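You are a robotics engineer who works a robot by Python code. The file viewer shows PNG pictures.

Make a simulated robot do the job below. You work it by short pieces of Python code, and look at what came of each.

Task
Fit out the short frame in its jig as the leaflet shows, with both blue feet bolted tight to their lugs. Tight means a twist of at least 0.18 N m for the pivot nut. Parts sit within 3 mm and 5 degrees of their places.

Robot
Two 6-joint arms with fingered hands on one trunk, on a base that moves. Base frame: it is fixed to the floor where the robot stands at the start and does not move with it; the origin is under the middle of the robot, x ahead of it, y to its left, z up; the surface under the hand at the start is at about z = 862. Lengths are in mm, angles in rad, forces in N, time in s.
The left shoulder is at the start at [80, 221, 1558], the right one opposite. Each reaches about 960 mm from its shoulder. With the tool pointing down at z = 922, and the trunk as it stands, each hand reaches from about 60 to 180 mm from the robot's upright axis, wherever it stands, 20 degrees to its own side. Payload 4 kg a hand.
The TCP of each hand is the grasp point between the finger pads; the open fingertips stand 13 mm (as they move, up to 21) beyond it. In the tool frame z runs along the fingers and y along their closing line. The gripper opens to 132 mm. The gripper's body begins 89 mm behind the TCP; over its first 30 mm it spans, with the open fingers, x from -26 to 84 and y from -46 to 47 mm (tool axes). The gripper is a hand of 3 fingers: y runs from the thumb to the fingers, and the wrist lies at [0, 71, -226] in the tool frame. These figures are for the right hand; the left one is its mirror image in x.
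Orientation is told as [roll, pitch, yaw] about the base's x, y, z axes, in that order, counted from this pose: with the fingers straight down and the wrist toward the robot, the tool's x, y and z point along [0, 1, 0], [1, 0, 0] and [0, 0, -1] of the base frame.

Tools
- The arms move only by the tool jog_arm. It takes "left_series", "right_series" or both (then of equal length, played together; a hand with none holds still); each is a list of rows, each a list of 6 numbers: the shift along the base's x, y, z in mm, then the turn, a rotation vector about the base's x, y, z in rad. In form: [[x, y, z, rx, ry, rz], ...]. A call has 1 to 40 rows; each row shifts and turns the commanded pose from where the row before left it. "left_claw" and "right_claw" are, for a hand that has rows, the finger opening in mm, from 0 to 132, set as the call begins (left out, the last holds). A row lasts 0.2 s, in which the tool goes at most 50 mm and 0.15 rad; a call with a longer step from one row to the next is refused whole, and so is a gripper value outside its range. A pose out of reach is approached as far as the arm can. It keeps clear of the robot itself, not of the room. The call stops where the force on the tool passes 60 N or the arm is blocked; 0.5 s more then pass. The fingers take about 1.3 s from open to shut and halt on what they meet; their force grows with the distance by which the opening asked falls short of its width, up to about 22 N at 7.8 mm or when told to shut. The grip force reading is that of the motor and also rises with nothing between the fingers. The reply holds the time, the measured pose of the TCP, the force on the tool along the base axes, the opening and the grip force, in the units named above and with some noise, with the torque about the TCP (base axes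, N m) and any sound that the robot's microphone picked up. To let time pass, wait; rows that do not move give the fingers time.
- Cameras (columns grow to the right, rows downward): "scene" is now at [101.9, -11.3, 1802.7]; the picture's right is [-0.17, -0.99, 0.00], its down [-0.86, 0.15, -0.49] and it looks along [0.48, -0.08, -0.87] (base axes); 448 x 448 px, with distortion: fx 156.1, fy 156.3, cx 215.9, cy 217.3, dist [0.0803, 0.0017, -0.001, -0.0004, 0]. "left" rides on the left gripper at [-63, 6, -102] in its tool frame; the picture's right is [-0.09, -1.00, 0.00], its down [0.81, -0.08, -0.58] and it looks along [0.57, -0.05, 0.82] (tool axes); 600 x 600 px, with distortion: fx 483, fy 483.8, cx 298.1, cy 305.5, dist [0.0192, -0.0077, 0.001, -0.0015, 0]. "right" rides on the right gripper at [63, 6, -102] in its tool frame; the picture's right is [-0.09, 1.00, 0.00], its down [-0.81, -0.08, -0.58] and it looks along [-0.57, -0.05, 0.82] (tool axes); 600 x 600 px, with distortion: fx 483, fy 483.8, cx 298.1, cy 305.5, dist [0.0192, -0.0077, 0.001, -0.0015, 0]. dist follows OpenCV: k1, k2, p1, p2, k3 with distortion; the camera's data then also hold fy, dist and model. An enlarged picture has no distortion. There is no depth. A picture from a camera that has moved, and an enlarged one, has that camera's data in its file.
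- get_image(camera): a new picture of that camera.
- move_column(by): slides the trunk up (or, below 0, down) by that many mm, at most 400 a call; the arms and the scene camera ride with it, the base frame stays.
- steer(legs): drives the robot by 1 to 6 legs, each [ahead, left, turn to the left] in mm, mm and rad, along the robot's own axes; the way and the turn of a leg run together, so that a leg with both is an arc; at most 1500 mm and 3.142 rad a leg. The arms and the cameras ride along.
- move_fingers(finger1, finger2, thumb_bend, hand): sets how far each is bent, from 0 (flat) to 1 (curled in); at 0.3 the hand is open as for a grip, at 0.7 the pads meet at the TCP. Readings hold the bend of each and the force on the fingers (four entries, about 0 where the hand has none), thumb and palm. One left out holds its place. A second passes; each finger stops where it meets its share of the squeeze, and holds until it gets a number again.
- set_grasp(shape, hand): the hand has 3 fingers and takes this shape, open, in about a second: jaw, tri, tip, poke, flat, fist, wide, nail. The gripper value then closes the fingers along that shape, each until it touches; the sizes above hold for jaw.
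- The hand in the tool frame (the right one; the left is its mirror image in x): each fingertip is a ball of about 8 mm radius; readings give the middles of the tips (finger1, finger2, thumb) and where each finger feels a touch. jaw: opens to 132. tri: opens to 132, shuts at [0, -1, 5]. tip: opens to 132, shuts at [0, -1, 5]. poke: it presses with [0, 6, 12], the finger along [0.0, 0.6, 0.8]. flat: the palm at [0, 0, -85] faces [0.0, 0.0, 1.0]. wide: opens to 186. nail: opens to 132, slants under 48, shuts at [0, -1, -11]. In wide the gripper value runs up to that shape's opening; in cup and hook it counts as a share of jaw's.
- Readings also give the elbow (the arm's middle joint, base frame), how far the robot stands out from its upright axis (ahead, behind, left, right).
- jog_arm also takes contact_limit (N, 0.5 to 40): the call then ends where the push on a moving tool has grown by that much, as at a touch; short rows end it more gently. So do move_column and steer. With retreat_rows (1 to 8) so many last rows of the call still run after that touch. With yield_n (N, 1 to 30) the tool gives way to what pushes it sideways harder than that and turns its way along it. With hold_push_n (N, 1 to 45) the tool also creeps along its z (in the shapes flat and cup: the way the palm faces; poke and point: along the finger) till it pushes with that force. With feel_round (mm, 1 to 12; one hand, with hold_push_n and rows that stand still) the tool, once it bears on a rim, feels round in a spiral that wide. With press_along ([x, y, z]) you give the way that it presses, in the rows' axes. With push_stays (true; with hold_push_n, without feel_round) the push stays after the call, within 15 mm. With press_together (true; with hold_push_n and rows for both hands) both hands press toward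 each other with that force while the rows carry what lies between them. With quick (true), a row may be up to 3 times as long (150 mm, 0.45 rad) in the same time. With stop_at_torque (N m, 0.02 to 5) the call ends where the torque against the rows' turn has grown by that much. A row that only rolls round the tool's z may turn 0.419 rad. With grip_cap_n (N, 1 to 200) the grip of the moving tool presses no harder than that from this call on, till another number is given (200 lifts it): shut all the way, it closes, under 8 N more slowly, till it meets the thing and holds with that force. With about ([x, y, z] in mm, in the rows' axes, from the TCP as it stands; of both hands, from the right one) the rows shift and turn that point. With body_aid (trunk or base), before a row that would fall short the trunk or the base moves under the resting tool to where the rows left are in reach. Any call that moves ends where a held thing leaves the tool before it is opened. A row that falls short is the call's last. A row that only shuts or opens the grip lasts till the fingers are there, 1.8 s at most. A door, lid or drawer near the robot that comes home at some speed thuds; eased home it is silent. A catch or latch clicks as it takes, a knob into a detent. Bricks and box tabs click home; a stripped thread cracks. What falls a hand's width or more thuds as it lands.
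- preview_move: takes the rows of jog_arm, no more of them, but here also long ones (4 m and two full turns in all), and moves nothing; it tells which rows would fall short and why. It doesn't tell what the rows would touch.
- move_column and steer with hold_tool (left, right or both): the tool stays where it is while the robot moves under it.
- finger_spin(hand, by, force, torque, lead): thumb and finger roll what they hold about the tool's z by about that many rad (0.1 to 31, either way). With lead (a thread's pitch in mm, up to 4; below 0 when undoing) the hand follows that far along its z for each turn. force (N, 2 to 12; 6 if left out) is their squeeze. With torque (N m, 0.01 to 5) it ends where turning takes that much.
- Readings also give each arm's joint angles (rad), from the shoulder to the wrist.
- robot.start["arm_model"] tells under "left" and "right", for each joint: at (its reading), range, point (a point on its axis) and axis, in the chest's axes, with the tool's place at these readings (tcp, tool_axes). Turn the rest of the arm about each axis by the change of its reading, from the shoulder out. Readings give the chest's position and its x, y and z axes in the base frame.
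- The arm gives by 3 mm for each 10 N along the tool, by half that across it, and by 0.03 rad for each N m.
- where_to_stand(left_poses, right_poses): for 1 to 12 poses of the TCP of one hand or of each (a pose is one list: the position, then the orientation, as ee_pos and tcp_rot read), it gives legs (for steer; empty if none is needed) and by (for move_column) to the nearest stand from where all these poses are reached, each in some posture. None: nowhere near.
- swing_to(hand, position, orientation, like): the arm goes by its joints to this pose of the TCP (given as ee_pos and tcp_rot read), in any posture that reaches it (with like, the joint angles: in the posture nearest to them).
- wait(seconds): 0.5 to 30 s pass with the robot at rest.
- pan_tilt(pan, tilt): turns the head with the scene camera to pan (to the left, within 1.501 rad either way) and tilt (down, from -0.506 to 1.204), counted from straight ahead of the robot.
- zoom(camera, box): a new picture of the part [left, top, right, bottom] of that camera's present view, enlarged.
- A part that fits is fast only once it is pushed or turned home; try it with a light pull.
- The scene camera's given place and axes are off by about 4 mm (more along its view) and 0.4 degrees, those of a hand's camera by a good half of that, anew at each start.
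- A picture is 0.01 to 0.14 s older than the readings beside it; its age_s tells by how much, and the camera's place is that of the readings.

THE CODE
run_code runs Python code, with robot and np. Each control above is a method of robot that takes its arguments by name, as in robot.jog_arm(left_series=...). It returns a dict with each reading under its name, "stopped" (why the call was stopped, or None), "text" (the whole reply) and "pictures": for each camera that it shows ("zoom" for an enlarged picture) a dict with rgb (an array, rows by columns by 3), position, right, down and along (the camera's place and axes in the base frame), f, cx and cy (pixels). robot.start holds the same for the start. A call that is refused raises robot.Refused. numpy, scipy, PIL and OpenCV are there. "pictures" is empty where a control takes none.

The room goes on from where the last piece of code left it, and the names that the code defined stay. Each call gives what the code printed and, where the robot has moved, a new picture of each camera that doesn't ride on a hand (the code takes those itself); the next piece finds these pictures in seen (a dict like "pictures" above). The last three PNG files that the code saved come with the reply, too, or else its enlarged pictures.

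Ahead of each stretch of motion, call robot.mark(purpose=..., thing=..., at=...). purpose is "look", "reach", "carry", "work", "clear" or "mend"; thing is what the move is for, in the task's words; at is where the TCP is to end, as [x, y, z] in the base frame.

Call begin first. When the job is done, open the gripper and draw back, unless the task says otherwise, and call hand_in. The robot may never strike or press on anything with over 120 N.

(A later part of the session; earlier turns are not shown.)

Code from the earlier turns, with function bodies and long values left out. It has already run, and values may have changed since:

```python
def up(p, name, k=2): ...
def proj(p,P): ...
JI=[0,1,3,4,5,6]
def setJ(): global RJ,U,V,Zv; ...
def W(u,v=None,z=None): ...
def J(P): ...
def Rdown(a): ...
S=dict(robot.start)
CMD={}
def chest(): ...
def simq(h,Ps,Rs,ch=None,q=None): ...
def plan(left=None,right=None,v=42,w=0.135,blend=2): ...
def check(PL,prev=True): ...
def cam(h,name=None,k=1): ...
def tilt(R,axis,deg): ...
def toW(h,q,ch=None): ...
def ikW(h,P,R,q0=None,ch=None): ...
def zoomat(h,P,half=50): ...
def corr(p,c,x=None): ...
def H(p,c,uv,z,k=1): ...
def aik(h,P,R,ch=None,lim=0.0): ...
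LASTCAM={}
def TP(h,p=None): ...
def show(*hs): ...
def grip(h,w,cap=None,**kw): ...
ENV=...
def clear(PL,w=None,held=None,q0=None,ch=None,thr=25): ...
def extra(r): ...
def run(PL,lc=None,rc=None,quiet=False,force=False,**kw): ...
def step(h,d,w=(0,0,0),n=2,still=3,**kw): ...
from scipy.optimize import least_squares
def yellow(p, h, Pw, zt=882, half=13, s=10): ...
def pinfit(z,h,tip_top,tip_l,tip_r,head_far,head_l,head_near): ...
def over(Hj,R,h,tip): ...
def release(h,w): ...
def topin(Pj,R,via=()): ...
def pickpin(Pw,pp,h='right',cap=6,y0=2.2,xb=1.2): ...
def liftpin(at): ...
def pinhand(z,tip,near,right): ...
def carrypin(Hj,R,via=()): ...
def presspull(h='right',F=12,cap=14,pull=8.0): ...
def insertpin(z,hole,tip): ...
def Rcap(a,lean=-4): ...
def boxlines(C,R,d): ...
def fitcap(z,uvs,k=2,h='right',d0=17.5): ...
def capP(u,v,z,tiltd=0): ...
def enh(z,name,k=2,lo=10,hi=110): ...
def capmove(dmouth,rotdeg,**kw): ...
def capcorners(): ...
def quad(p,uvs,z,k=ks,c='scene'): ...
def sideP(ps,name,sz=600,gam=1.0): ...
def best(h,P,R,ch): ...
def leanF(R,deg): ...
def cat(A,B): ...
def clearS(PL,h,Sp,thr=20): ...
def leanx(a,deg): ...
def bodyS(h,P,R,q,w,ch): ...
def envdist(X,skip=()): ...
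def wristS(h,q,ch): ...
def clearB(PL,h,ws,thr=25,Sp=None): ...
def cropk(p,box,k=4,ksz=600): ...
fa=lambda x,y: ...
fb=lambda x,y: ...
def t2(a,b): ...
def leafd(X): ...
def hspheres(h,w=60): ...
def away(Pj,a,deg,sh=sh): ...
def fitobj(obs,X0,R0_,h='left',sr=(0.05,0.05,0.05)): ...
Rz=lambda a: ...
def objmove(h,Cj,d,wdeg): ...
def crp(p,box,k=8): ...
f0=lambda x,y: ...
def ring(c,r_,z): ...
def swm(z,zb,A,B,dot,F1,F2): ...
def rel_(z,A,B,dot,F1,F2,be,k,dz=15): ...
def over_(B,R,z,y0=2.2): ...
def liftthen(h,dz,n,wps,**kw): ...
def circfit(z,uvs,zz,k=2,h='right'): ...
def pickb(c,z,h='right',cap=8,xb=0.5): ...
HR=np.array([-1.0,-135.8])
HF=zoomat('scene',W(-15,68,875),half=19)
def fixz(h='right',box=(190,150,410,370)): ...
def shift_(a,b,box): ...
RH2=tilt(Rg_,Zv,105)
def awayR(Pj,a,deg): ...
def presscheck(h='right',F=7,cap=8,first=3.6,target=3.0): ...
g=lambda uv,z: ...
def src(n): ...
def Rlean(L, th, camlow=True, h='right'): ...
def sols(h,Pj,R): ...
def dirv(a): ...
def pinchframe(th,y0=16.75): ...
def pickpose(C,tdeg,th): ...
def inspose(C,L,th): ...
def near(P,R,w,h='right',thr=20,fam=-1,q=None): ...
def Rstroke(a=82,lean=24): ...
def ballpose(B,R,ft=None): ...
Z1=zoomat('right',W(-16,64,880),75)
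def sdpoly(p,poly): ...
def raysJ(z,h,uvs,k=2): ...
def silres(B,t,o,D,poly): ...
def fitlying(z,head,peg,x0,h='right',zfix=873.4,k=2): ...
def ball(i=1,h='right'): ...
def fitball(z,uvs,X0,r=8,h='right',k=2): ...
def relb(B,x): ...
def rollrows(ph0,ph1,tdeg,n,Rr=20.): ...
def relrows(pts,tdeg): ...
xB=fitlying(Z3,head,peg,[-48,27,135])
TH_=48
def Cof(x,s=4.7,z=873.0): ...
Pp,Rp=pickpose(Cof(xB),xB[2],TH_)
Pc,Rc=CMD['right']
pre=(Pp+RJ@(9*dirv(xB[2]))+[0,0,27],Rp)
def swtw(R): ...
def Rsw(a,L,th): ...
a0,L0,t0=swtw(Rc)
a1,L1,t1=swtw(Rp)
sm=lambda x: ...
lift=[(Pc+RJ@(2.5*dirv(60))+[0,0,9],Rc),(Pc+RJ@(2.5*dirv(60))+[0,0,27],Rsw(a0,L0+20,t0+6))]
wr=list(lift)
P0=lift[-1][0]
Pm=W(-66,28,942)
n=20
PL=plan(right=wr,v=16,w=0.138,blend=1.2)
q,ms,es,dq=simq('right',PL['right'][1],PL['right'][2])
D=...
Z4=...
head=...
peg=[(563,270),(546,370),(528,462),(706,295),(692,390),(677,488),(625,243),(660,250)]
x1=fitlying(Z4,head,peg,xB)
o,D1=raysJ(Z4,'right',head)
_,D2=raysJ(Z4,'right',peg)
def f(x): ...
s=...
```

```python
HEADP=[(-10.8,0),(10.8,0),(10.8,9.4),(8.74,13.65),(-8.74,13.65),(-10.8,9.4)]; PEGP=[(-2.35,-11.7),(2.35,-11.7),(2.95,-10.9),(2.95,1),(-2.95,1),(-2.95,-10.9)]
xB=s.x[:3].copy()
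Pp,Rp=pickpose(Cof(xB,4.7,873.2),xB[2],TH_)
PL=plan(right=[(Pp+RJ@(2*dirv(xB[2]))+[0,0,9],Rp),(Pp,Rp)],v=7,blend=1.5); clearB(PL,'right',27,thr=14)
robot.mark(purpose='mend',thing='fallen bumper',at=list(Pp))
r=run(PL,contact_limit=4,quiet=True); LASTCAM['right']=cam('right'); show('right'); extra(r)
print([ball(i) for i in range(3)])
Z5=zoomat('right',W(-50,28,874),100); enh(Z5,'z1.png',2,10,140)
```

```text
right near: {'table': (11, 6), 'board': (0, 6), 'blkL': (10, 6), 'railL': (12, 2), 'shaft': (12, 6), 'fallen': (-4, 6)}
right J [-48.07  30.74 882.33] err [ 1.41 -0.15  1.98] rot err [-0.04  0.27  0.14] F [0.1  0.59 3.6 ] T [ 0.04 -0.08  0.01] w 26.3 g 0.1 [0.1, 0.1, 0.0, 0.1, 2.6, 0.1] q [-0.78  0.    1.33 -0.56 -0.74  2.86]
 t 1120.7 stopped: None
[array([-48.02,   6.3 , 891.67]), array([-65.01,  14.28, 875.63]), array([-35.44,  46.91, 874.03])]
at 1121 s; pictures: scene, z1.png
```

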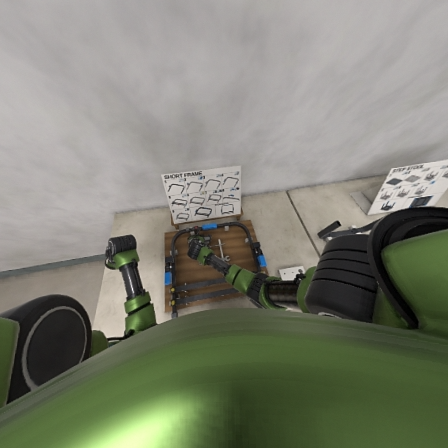

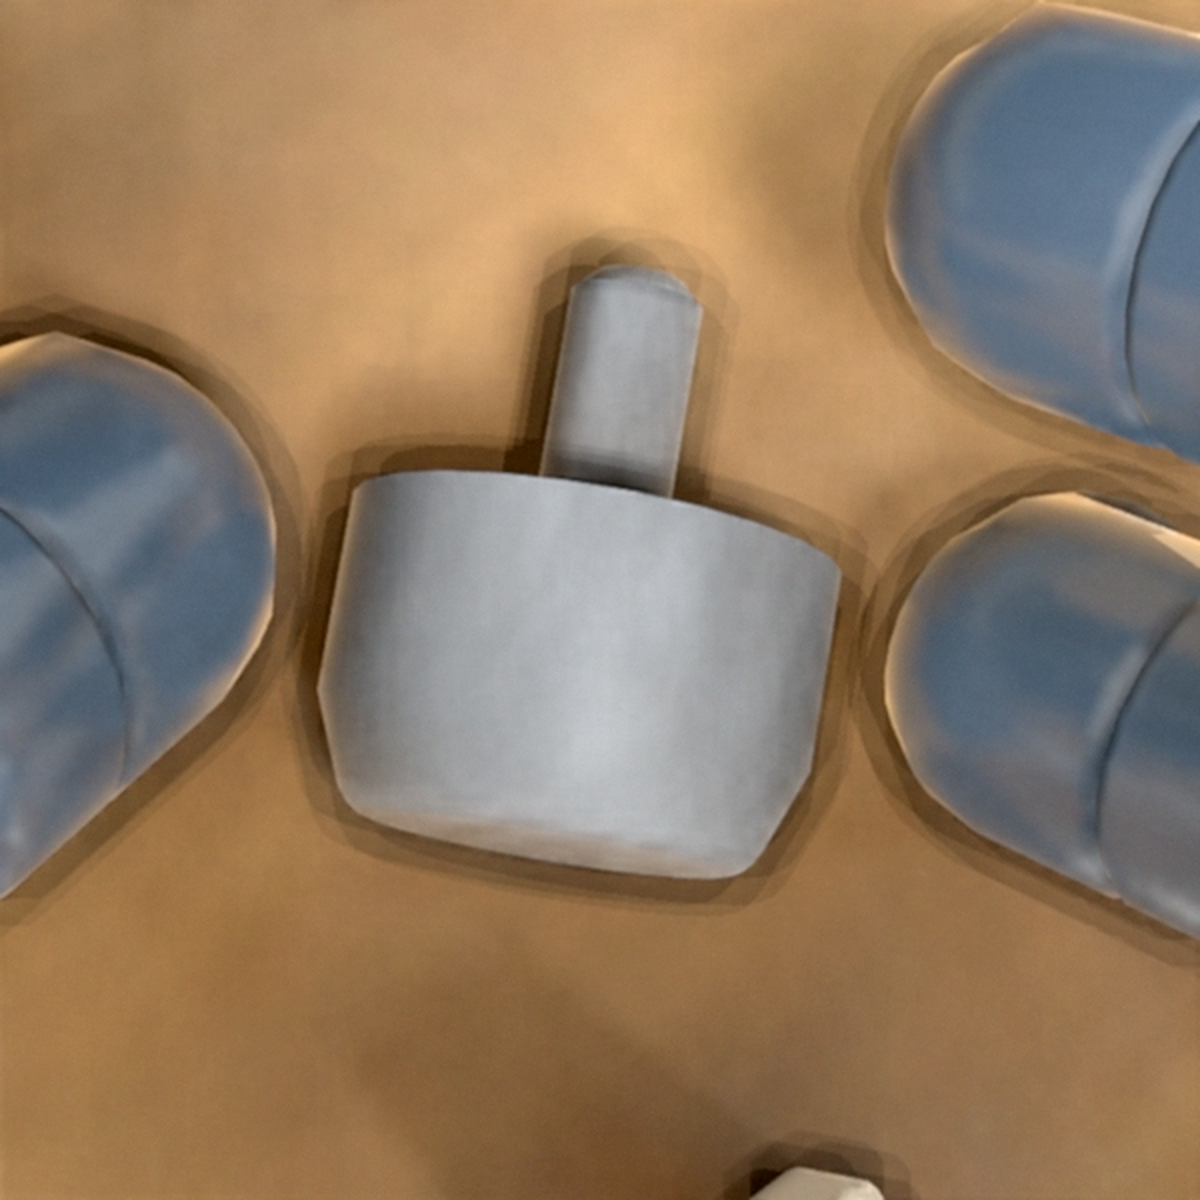

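```python
print(S['right_touch'],S['right_fingertips'])
head5=[(353,490),(336,590),(317,688),(338,780),(355,810),(430,835),(540,860),(640,875),(710,878),(745,870),(780,820),(811,770),(826,670),(841,572),(820,552),(750,522),(672,497),(540,477),(450,470),(385,476)]
peg5=[(571,290),(556,380),(540,470),(703,308),(688,400),(673,490),(625,264),(660,270)]
x1=fitlying(Z5,head5,peg5,xB); x2=fitlying(Z5,head5,peg5,xB,zfix=None)
bt=fitball(Z5,[(170,370),(230,422),(265,490),(274,560),(268,620),(228,685)],ball(2)); bf=fitball(Z5,[(1020,500),(950,540),(905,610),(886,675),(895,735),(935,800)],ball(1)); bi=fitball(Z5,[(960,50),(905,125),(886,200),(897,275),(935,345)],ball(0))
for nm,b in (('thumb',bt),('finger',bf),('idle',bi)): print(nm,relb(b,x1))
print([relb(ball(i),x1) for i in (2,1,0)])
P,R=TP('right'); 
for t in S['right_touch']:
    if t: print(J(P+R@np.array(t)))
```

```text
[None, None, [-5.3, -22.1, 13.9]] [[12.3, 22.5, 5.2], [-12.3, 20.5, 5.6], [-0.1, -21.8, 3.8]]
[-47.85  26.73 134.42] res [ 0.08  0.01  0.05 -0.01 -0.11 -0.01  0.12  0.12 -0.02 -0.04 -0.06  0.12  0.07  0.05 -0.03 -0.03  0.09 -0.02 -0.   -0.06  0.05  0.01  0.01  0.    0.    0.02  0.05  0.05]
[-47.85  26.8  134.43 873.69] res [ 0.05 -0.01  0.03 -0.04 -0.13 -0.03  0.1   0.1  -0.04 -0.07 -0.08  0.1   0.05  0.02 -0.04 -0.05  0.08 -0.03 -0.02 -0.08  0.04 -0.    0.01 -0.02  0.    0.01  0.01  0.01]
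ball [-35.59  46.4  874.06   8.93] 0.12
ball [-65.14  13.15 876.07   8.27] 0.15
ball [-48.65   7.15 891.24   8.12] 0.03
thumb (np.float64(5.47), np.float64(-22.52), np.float64(0.66))
finger (np.float64(2.4), np.float64(21.85), np.float64(2.67))
idle (np.float64(-13.43), np.float64(14.28), np.float64(17.84))
[(np.float64(5.72), np.float64(-22.98), np.float64(0.63)), (np.float64(3.11), np.float64(20.97), np.float64(2.23)), (np.float64(-14.47), np.float64(14.42), np.float64(18.27))]
[-34.63  43.52 863.21]
at 1121 s; pictures: none, as the robot has not moved
```

```python
r=grip('right',14.5,cap=6); print(S['right_touch']); LASTCAM['right']=cam('right')
print([ball(i) for i in range(3)])
Z6=zoomat('right',W(-50,28,874),100); enh(Z6,'z1.png',2,10,140)
```

```text
right J [-50.2   30.36 880.89] err [-0.72 -0.53  0.53] rot err [-0.15  0.36  0.15] F [-0.94 -0.14  0.4 ] T [-0.02  0.02 -0.01] w 19.1 g 2.9 [0.1, 1.8, 0.0, 0.0, 1.8, 0.0] q [-0.78  0.    1.33 -0.56 -0.74  2.86]
 t 1121.8 stopped: None
   > left_mean force: [-0.15, -0.03, -0.14]
   > right_mean force: [-0.22, 0.03, 1.15]
   tips [[11.7, 15.9, 4.2], [-12.1, 16.6, 4.6], [0.0, -17.8, 2.8]]
[None, [-9.5, 9.8, 5.1], [-2.5, -10.0, 3.6]]
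[array([-47.7 ,  12.05, 888.99]), array([-65.48,  17.55, 874.13]), array([-39.98,  43.68, 874.34])]
at 1122 s; pictures: scene, z1.png
```

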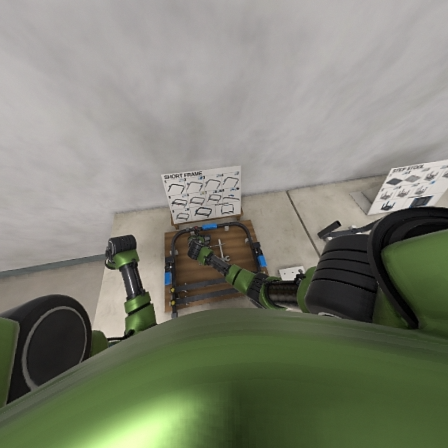

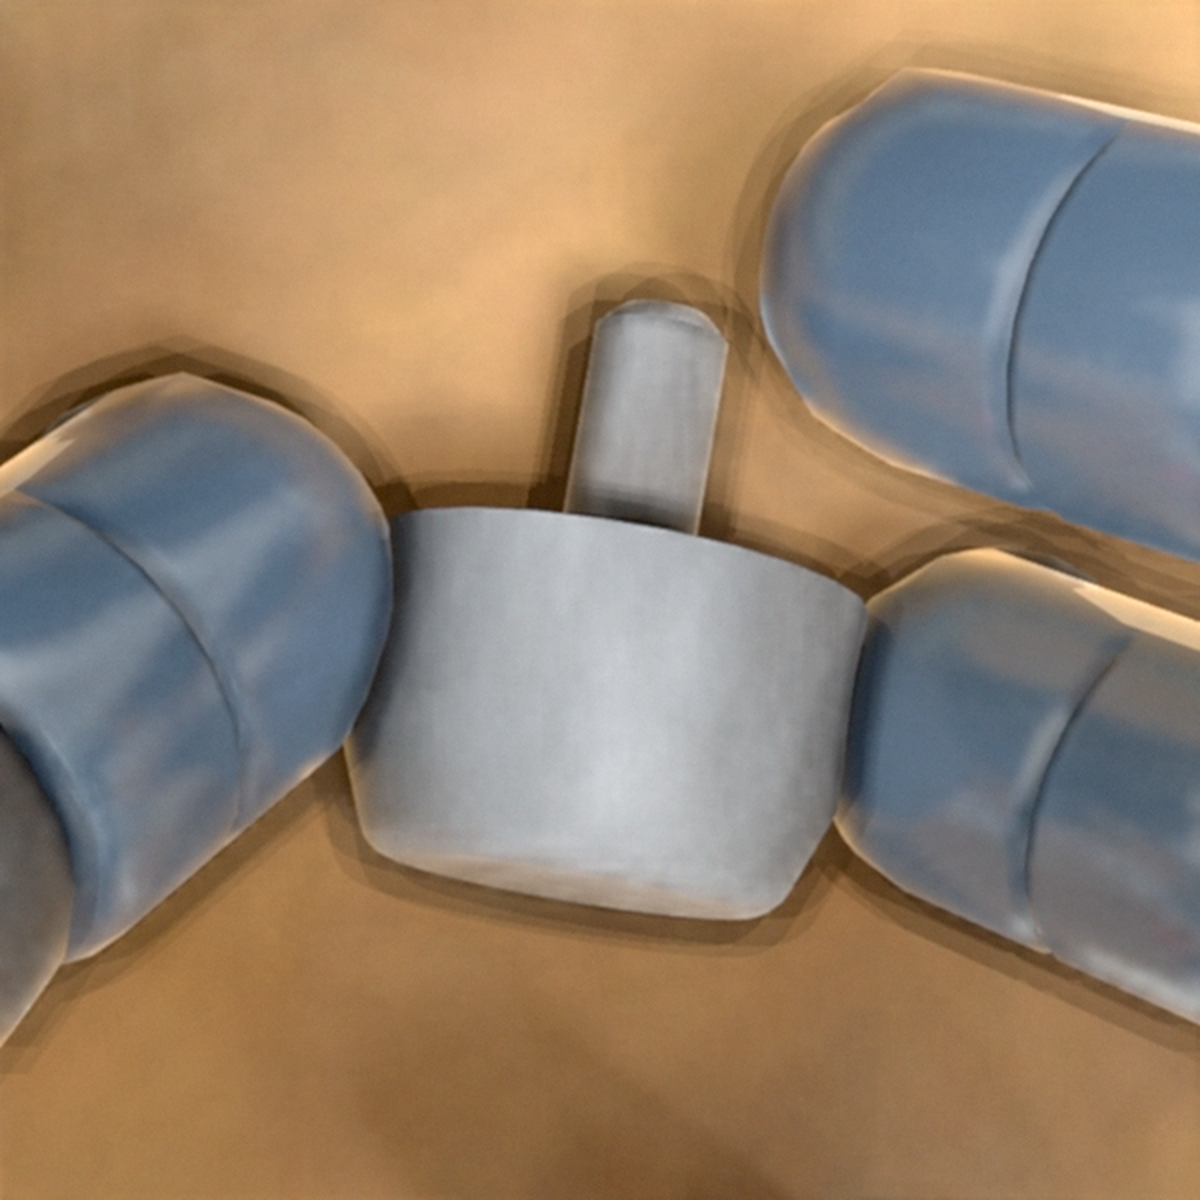

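```python
def fitinhand(z,head,peg,B0,t0,k=2,wt=0.02):
    # B0,t0 in tool frame; returns base centre and axis in tool frame
    P,R=TP('right',cam('right')); o,D1=raysJ(z,'right',head,k); _,D2=raysJ(z,'right',peg,k)
    o=R.T@(W(*o)-P); D1=D1@RJ.T@R; D2=D2@RJ.T@R
    e1=np.cross(t0,[0,1.,0]); e1/=np.linalg.norm(e1); e2=np.cross(t0,e1)
    def tt(x): t=t0+np.radians(x[3])*e1+np.radians(x[4])*e2; return t/np.linalg.norm(t)
    f=lambda x:np.r_[silres(B0+x[:3],tt(x),o,D1,HEADP),silres(B0+x[:3],tt(x),o,D2,PEGP),wt*x]
    s=least_squares(f,np.zeros(5),jac=lambda x:np.array([(f(x+0.1*e)-f(x-0.1*e))/0.2 for e in np.eye(5)]).T)
    print('shift',s.x.round(2),'max res',np.abs(s.fun[:-5]).max().round(2),'B',(B0+s.x[:3]).round(2),'t',tt(s.x).round(3).tolist()); return B0+s.x[:3],tt(s.x)
head6=[(347,745),(366,825),(382,855),(460,877),(570,901),(670,916),(735,919),(770,910),(803,865),(833,815),(866,602),(845,587),(770,557),(697,535),(565,513),(470,507),(410,513)]
peg6=[(595,325),(580,415),(565,505),(727,345),(712,440),(698,528),(650,298),(685,305)]
x6=fitlying(Z6,head6,peg6,xB,zfix=873.6)
P,R=TP('right'); BT=R.T@(W(x6[0],x6[1],873.6)-P); TT=R.T@RJ@dirv(x6[2]); print(BT,TT)
BT0,TT0=fitinhand(Z6,head6,peg6,BT,TT)
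BOX6=None
uv=proj(cam('right'),W(-50,28,874)); BOXH=[int(round(uv[0]-100)),int(round(uv[1]-100))]; BOXH+= [BOXH[0]+200,BOXH[1]+200]; print(BOXH)
def zh(name='z1.png',box=None):
    z=robot.zoom(camera='right',box=box or BOXH)['pictures']['zoom']; z['cam']='right'; enh(z,name,2,10,140); return z
robot.mark(purpose='mend',thing='fallen bumper',at=list(CMD['right'][0]+[0,0,14]))
r=step('right',[0,0,14],n=3,still=2); show('right'); print(S['right_touch'])
Z7=zh()
```

```text
[-49.87  26.59 134.66] res [-0.34 -0.18 -0.04 -0.03  0.08  0.11 -0.   -0.17 -0.13 -0.13  0.01 -0.06 -0.09 -0.01 -0.03 -0.03 -0.09  0.03  0.   -0.02 -0.06 -0.03 -0.    0.01 -0.03]
[-3.27  1.12  7.45] [-0.71 -0.23 -0.67]
shift [-0.55 -0.04  0.82  0.4  -0.11] max res 0.24 B [-3.82  1.09  8.26] t [-0.703, -0.231, -0.672]
[199, 177, 399, 377]
left meanF [-0.03  0.07  0.13] fingers [0.0, 0.1, 0.1, 0.0, 0.1, 0.1] T [-0.02  0.01  0.  ]
right meanF [-0.24  0.05 -0.12] fingers [0.1, 1.6, 0.0, 0.0, 1.7, 0.0] T [ 0.    0.02 -0.01]
  t 1122.9 None
right J [-49.94  30.79 892.99] err [-0.46 -0.1  -1.36] rot err [-0.15  0.42  0.15] F [-0.46 -0.32 -0.6 ] T [ 0.    0.02 -0.01] w 18.6 g 3.1 [0.1, 1.6, 0.0, 0.0, 1.7, 0.0] q [-0.78 -0.01  1.39 -0.54 -0.78  2.83]
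 t 1122.9 stopped: None
[None, [-9.3, 10.6, 4.8], [-2.9, -11.2, 4.1]]
at 1123 s; pictures: scene, z1.png
```

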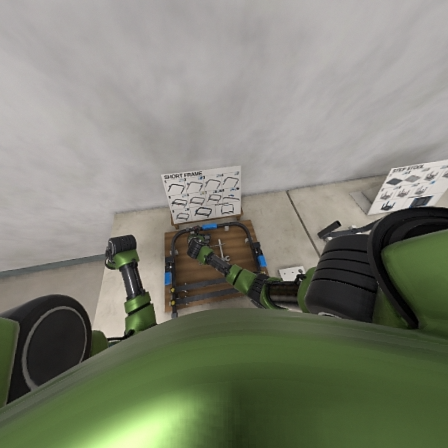

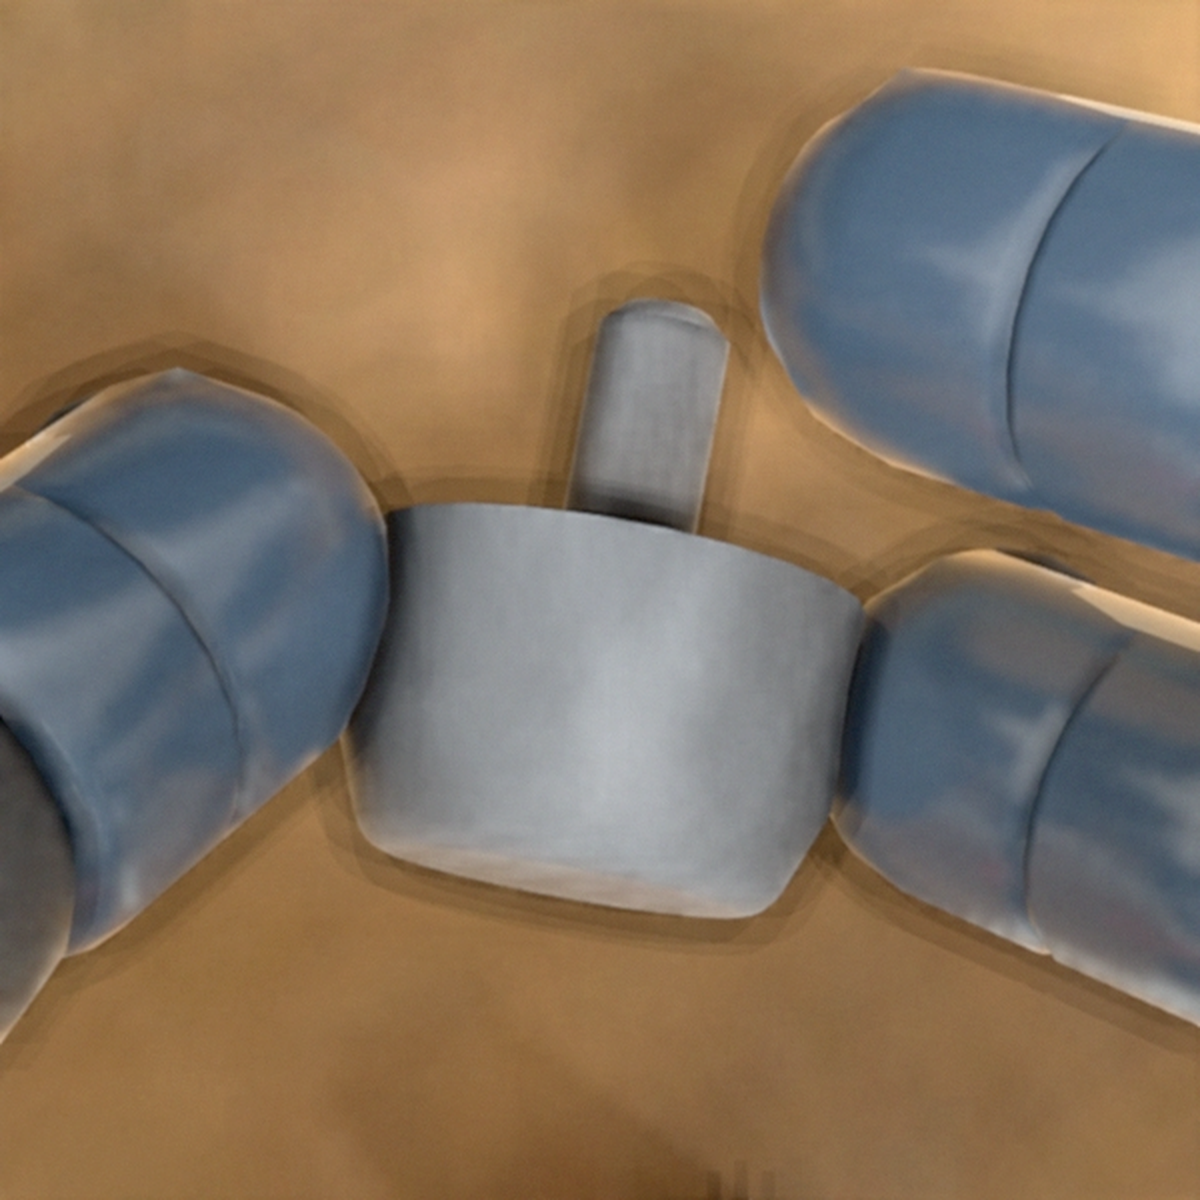

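```python
ENV.pop('fallen')
head7=[(343,740),(362,822),(378,850),(460,876),(570,901),(670,915),(730,918),(765,910),(800,866),(830,815),(863,603),(843,587),(770,557),(697,534),(566,510),(470,503),(405,509)]
peg7=[(598,325),(582,415),(566,503),(730,347),(714,440),(698,528),(652,298),(688,305)]
BT1,TT1=fitinhand(Z7,head7,peg7,(BT+BT0)/2,TT0)
BT=(BT1+(BT+BT0)/2)/2; TT=TT1; print(BT,TT,HR)
def upright(Bj,L,BT=None,TT=None):
    BT=globals()['BT'] if BT is None else BT; TT=globals()['TT'] if TT is None else TT
    n=pinchframe(TH_)[1]; n=n-TT*(n@TT); n/=np.linalg.norm(n)
    A=np.array([TT,n,np.cross(TT,n)]).T; lw=RJ@dirv(L); R=np.array([Zv,lw,np.cross(Zv,lw)]).T@A.T
    return W(*Bj)-R@BT,R
for L in (226,230,234,238):
  for dz in (24,3):
    P_,R_=upright([-1,-135.8,920.6+dz],L); print(L,dz,near(P_,R_,17,thr=22),np.round(swtw(R_),0))
```

```text
shift [-0.26 -0.03  0.48  0.23  0.78] max res 0.18 B [-3.81  1.07  8.34] t [-0.698, -0.245, -0.673]
[-3.67  1.09  8.1 ] [-0.7  -0.24 -0.67] [  -1.  -135.8]
226 24 ([0.23, -0.24, 1.61, 1.06, -0.38, 2.83], {'bow': 5.8, 'leaflet': 21.3}) [ 157. -133.   48.]
226 3 ([0.23, -0.22, 1.53, 1.2, -0.35, 2.67], {'legR': 8.8, 'bow': -1.1, 'cornR': 13.2, 'shelf': 17.9, 'leaflet': 17.5, 'blkR': 12.3}) [ 157. -133.   48.]
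230 24 ([0.27, -0.21, 1.59, 1.13, -0.47, 2.72], {'bow': 5.5, 'shelf': 21.8, 'leaflet': 20.4}) [ 161. -129.   48.]
230 3 ([0.27, -0.19, 1.51, 1.25, -0.45, 2.59], {'legR': 10.7, 'bow': -0.6, 'cornR': 12.0, 'shelf': 16.1, 'leaflet': 15.3, 'blkR': 13.4}) [ 161. -129.   48.]
234 24 ([0.3, -0.18, 1.56, 1.18, -0.56, 2.65], {'bow': 5.2, 'shelf': 21.1, 'leaflet': 19.4}) [ 165. -125.   48.]
234 3 ([0.3, -0.16, 1.48, 1.28, -0.54, 2.54], {'legR': 12.8, 'bow': -0.1, 'cornR': 11.9, 'shelf': 14.3, 'leaflet': 13.3, 'blkR': 14.5}) [ 165. -125.   48.]
238 24 ([0.32, -0.15, 1.53, 1.21, -0.65, 2.59], {'bow': 4.9, 'shelf': 20.4, 'leaflet': 18.4}) [ 169. -121.   48.]
238 3 ([0.32, -0.13, 1.45, 1.29, -0.63, 2.49], {'legR': 16.0, 'bow': -0.7, 'cornR': 8.8, 'shelf': 12.4, 'leaflet': 11.1, 'blkR': 15.6}) [ 169. -121.   48.]
at 1123 s; pictures: none, as the robot has not moved
```

```python
LI=233
above=upright([-3,-138,920.6+11.7+9],LI); qa=[q for q in aik('right',*above) if q[5]<0][0]; print(qa[JI])
Pc,Rc=CMD['right']; lift=[(Pc+RJ@np.array([-2,-2,22.]),Rc)]
q0,_=ikW('right',*lift[-1]); n=24; wr=list(lift); P0=lift[-1][0]
from scipy.interpolate import CubicSpline
cs=CubicSpline([0,0.3,0.65,0.88,1],[J(P0),[-52,-15,940],[-42,-95,955],[-18,-135,958],J(above[0])],bc_type='natural')
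for k in range(1,n+1):
    s_=k/n; qq=q0+(qa-q0)*s_; qq[5]-=0.18*np.sin(np.pi*s_); qq[6]-=0.05*np.sin(np.pi*s_); _,Rk=toW('right',qq)
    wr.append((W(*cs(s_)),Rk) if k<n else above)
SB=np.array([list(BT+TT*7)+[12.5],list(BT-TT*9)+[4]])
PL=plan(right=wr,v=15,w=0.11,blend=2)
check(PL); clearB(PL,'right',17,thr=25,Sp=SB); clear(PL,thr=0)
q=np.array(S['right_joint angles'],float)
for P_,R_ in list(zip(PL['right'][1],PL['right'][2]))[::2]:
    q,_=ikW('right',P_,R_,q); print(J(P_).round(0),np.round(swtw(R_)),q[JI])
```

```text
[ 0.3  -0.19  1.56  1.19 -0.54  2.64]
right 24 rows; end q [ 0.3  -0.19  1.56  1.19 -0.54  2.64] min margin 0.17@0 max err 0.000 dq 0.09
every row is in reach
right fingertips at the last pose, as now bent (base frame): [[890.0, -269.0, 930.0], [889.0, -251.0, 946.0], [922.0, -268.0, 947.0]]
right near: {'table': (22, 0), 'board': (11, 0), 'bow': (4, 24), 'cornR': (23, 24), 'shelf': (22, 24), 'leaflet': (20, 24), 'bluegrip': (15, 5), 'switch': (15, 5), 'blkL': (14, 0), 'railL': (14, 0), 'shaft': (21, 0)}
right near: {}
arm-arm min 169 at row 3 of 24
[-49.  31. 894.] [-116.  132.   42.] [-0.77 -0.    1.37 -0.54 -0.77  2.84]
[-51.  29. 909.] [-117.  132.   42.] [-0.77 -0.02  1.43 -0.51 -0.81  2.8 ]
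[-52.  18. 924.] [-121.  123.   35.] [-0.7  -0.01  1.52 -0.36 -0.93  2.75]
[-52.   3. 933.] [-127.  110.   26.] [-0.59  0.    1.58 -0.17 -1.04  2.73]
[-52. -16. 940.] [-134.   92.   17.] [-0.46  0.    1.63  0.   -1.11  2.72]
[-51. -39. 946.] [-140.   59.    9.] [-0.31 -0.01  1.67  0.18 -1.14  2.71]
[-49. -64. 950.] [-147.  -23.    7.] [-0.15 -0.04  1.7   0.35 -1.13  2.7 ]
[-44. -87. 954.] [-155.  -69.   14.] [-0.01 -0.06  1.71  0.51 -1.09  2.7 ]
[ -37. -107.  958.] [-163.  -88.   21.] [ 0.12 -0.09  1.7   0.65 -1.02  2.7 ]
[ -27. -123.  960.] [-172. -101.   29.] [ 0.21 -0.12  1.68  0.79 -0.93  2.71]
[ -18. -135.  958.] [ 179. -112.   37.] [ 0.27 -0.15  1.65  0.92 -0.8   2.71]
[ -10. -143.  950.] [ 169. -121.   44.] [ 0.3  -0.18  1.59  1.08 -0.63  2.68]
[  -6. -146.  944.] [ 164. -126.   48.] [ 0.3  -0.19  1.56  1.19 -0.54  2.64]
at 1123 s; pictures: scene
```

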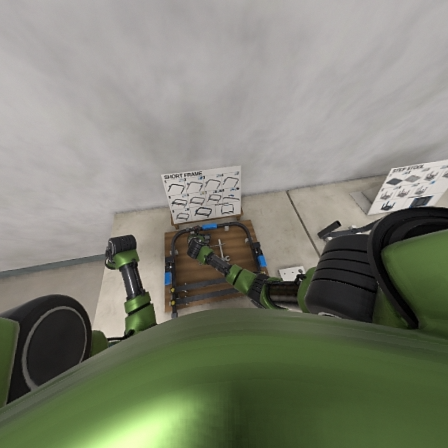

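```python
robot.mark(purpose='carry',thing='second bumper',at=list(above[0]))
r=run(PL,quiet=True); LASTCAM['right']=cam('right'); show('right'); extra(r); print(S['right_touch'])
Z8=zh(); p=cam('right','r.png',1)
Z9=zoomat('right',W(-1,-136,926),60); enh(Z9,'z2.png',2,5,100)
```

```text
right J [  -5.99 -144.81  944.96] err [-0.41  0.31  0.27] rot err [ 0.04 -0.14  0.05] F [ 0.06  0.9  -0.6 ] T [ 0.   -0.04 -0.01] w 18.5 g 3.0 [0.1, 1.7, 0.0, 0.0, 1.8, 0.0] q [ 0.3  -0.2   1.57  1.19 -0.55  2.64]
 t 1128.9 stopped: None
[None, [-8.9, 9.5, 5.3], [-3.1, -10.6, 4.0]]
at 1129 s; pictures: scene, z1.png, r.png, z2.png
```

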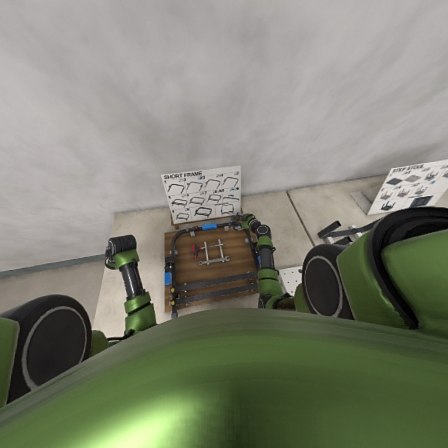

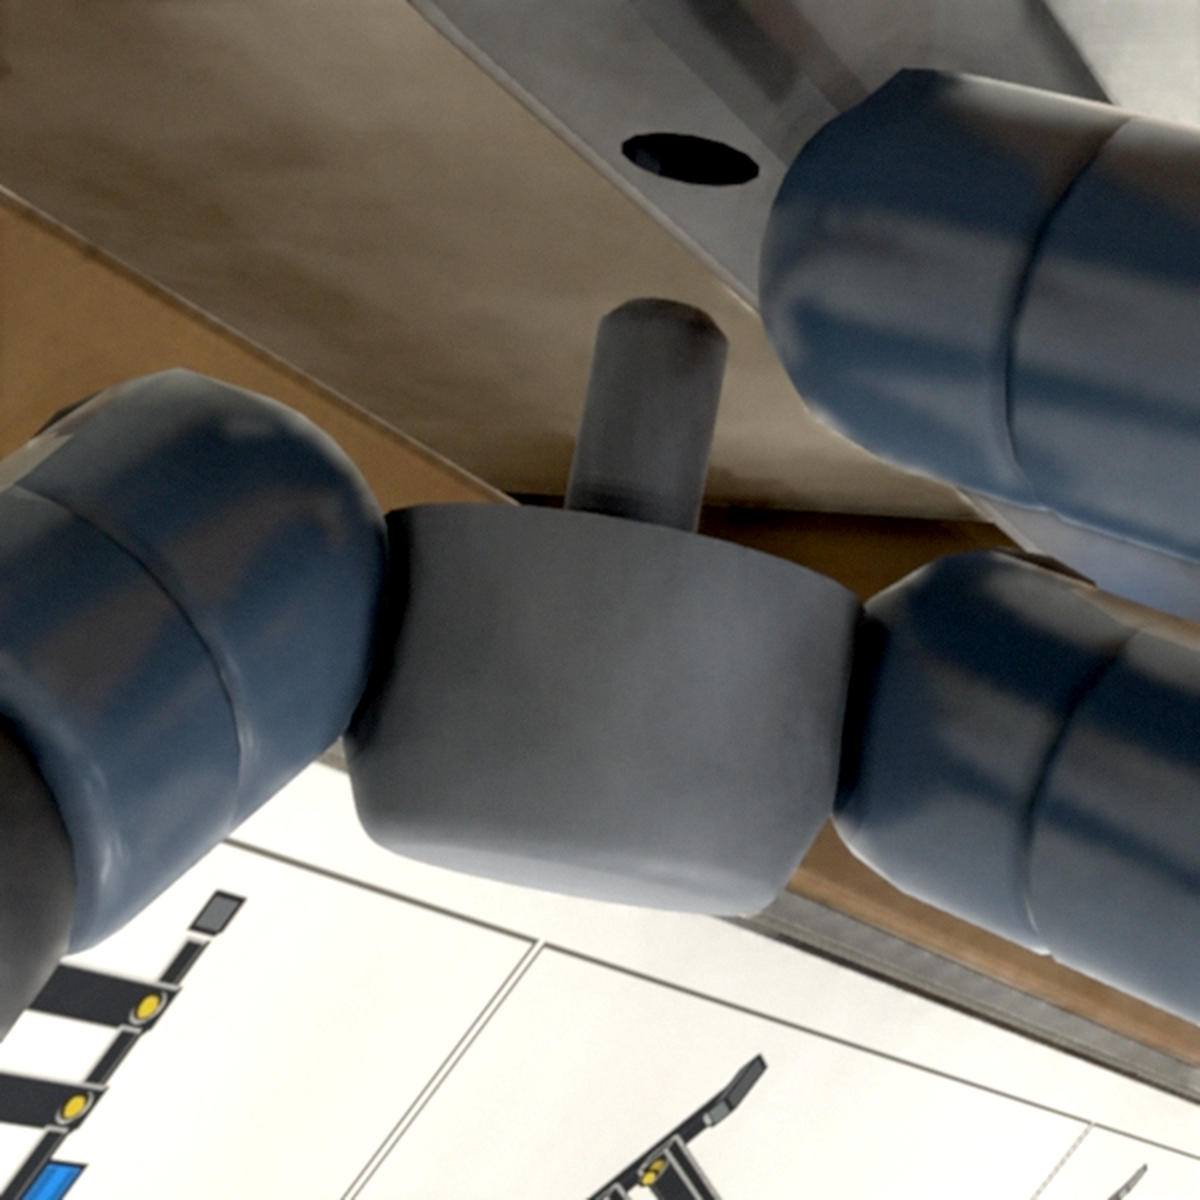

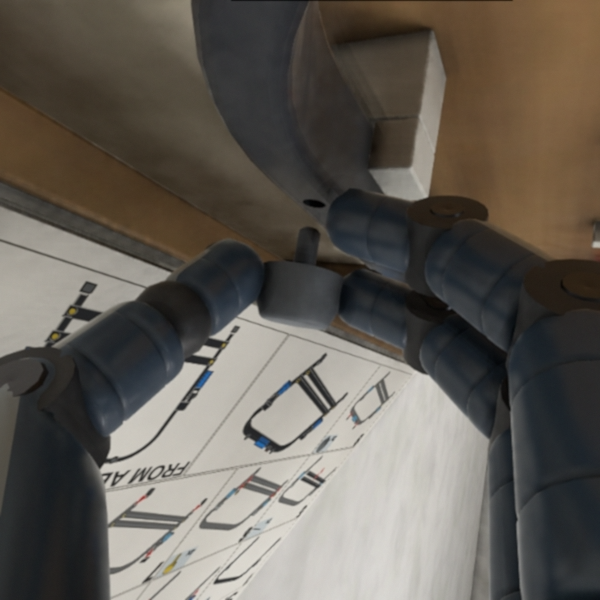

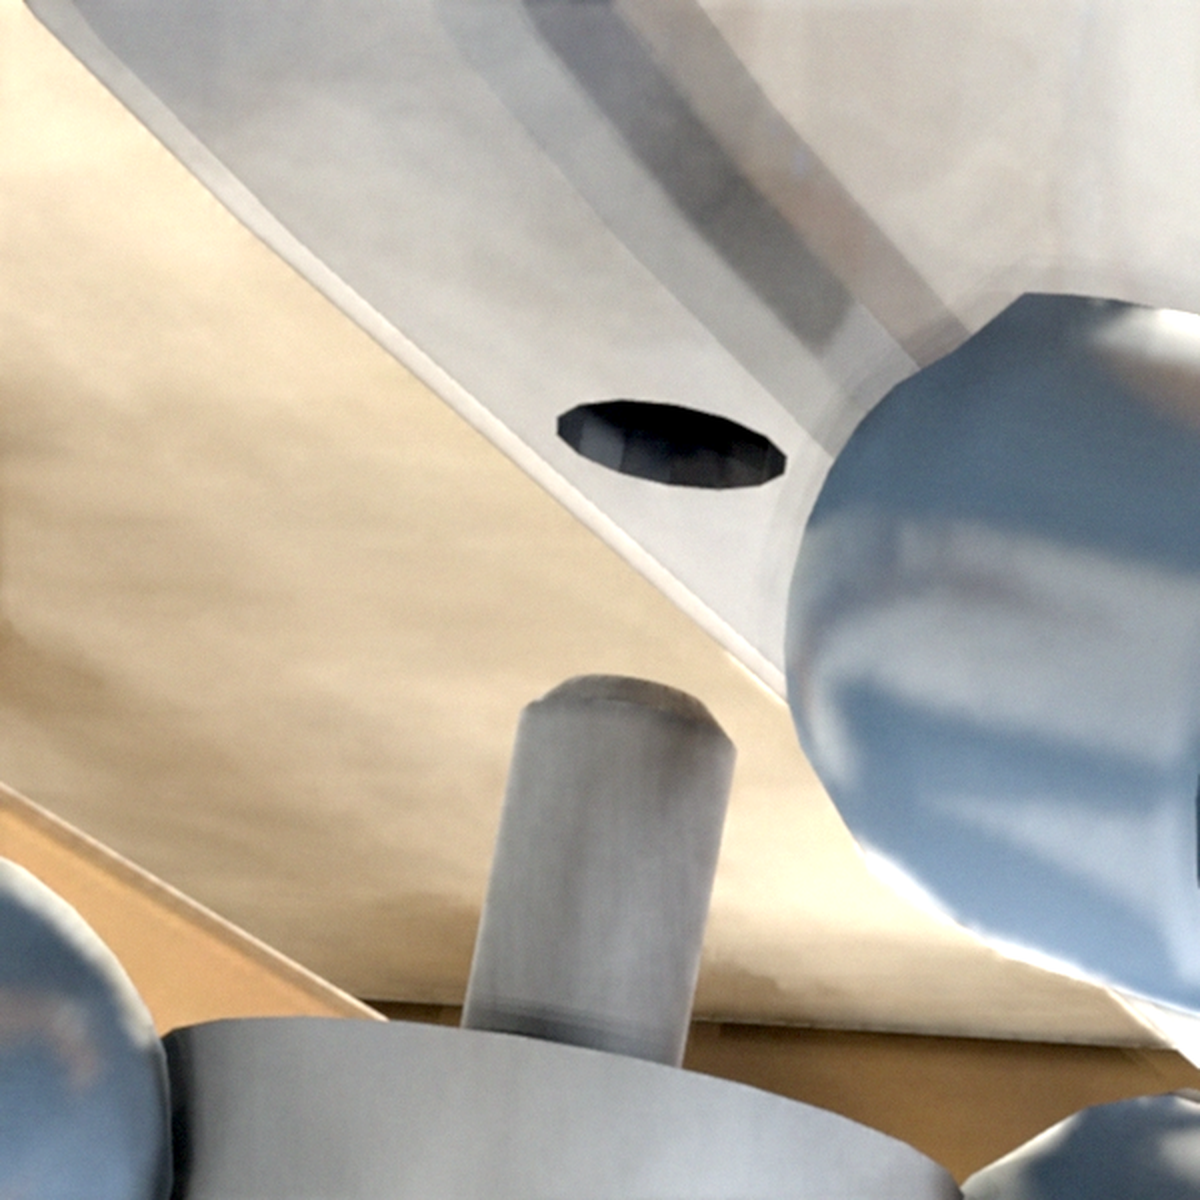

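```python
hole=[(557,428),(575,408),(615,400),(665,402),(725,418),(770,440),(787,463),(765,484),(720,490),(670,486),(620,472),(578,452)]
def holefit(z,uvs,zz):
    Y=np.array([H(z,'right',p_,zz,2) for p_ in uvs])[:,:2]
    s=least_squares(lambda x:np.linalg.norm(Y-x[:2],axis=1)-x[2],[*Y.mean(0),3]); return s.x.round(2),np.abs(s.fun).max().round(2)
for zz in (919.6,920.1,920.6,921.1,921.6): print(zz,holefit(Z9,hole,zz))
P,R=TP('right'); print('base',J(P+R@BT),'tip',J(P+R@(BT-11.7*TT)),'axis',(R@TT)@RJ, 'cam',J(LASTCAM['right']['position']))
head8=[(345,742),(362,822),(378,850),(460,876),(570,901),(670,915),(730,918),(765,910),(800,866),(830,815),(863,603),(843,587),(770,557),(697,534),(566,510),(470,503),(405,509)]
zs=zoomat('scene',W(-1,-136,930),18); up(zs,'zs.png',2)
```

```text
919.6 (array([   1.26, -129.2 ,    3.34]), np.float64(0.07))
920.1 (array([   0.61, -130.44,    3.3 ]), np.float64(0.07))
920.6 (array([  -0.03, -131.67,    3.27]), np.float64(0.07))
921.1 (array([  -0.68, -132.9 ,    3.23]), np.float64(0.07))
921.6 (array([  -1.33, -134.14,    3.2 ]), np.float64(0.07))
base [  -3.12 -136.93  941.82] tip [  -3.09 -136.92  930.12] axis [-0. -0.  1.] cam [ -61.7  -249.05  967.7 ]
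at 1129 s; pictures: zs.png
```

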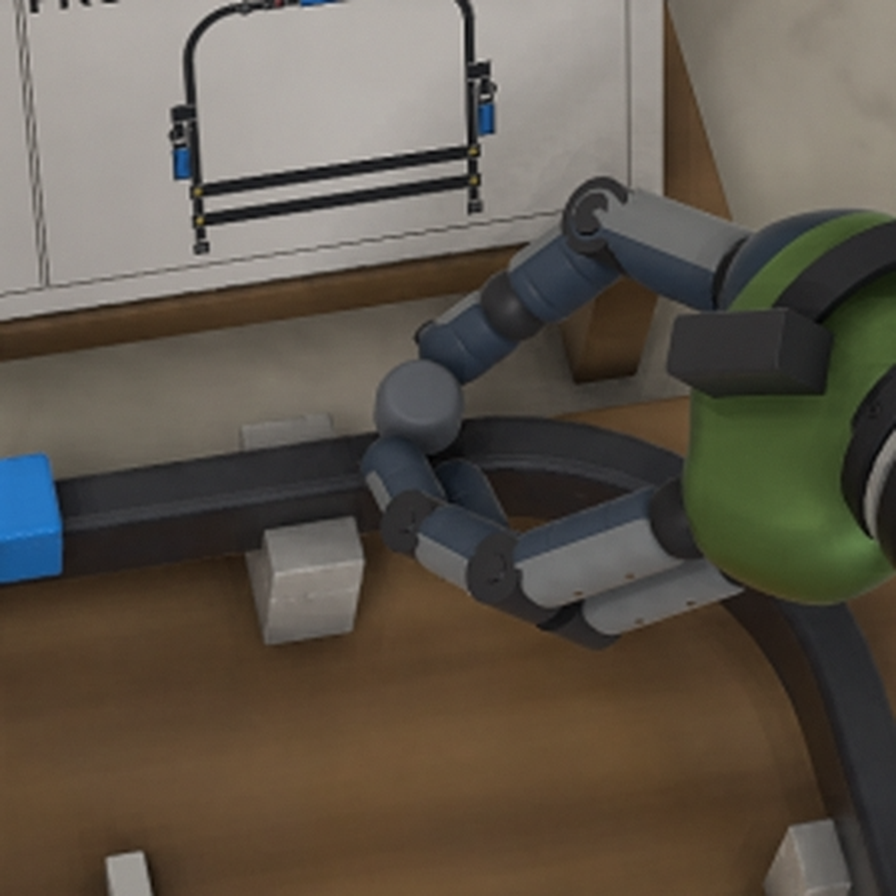

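```python
zs=zoomat('scene',W(-1,-125,930),12); I=enh(zs,'zs.png',2,20,150); print(zs['rgb'].shape,I.size, zs['position'])
print(Z1['position'],RH2 if 'RH2' in globals() and not isinstance(RH2,dict) else type(RH2))
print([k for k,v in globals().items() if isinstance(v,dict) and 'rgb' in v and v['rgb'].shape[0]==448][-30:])
for nm in ('HF','HF2'):
    v=globals()[nm]; print(nm,v['position'],v['f'],proj(corr(v,'scene'),W(-1,-135.8,920.6)))
enh(HF,'a.png',2,20,150);
```

```text
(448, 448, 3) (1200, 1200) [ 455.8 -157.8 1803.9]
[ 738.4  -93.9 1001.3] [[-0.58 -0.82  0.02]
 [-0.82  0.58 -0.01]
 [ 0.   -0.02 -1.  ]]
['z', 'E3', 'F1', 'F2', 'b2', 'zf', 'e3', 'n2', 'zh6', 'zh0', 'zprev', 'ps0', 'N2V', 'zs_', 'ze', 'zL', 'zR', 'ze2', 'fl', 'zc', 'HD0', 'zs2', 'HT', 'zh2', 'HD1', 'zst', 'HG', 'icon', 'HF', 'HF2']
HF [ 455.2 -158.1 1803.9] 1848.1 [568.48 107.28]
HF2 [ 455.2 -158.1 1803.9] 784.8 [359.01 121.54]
at 1129 s; pictures: zs.png, a.png
```

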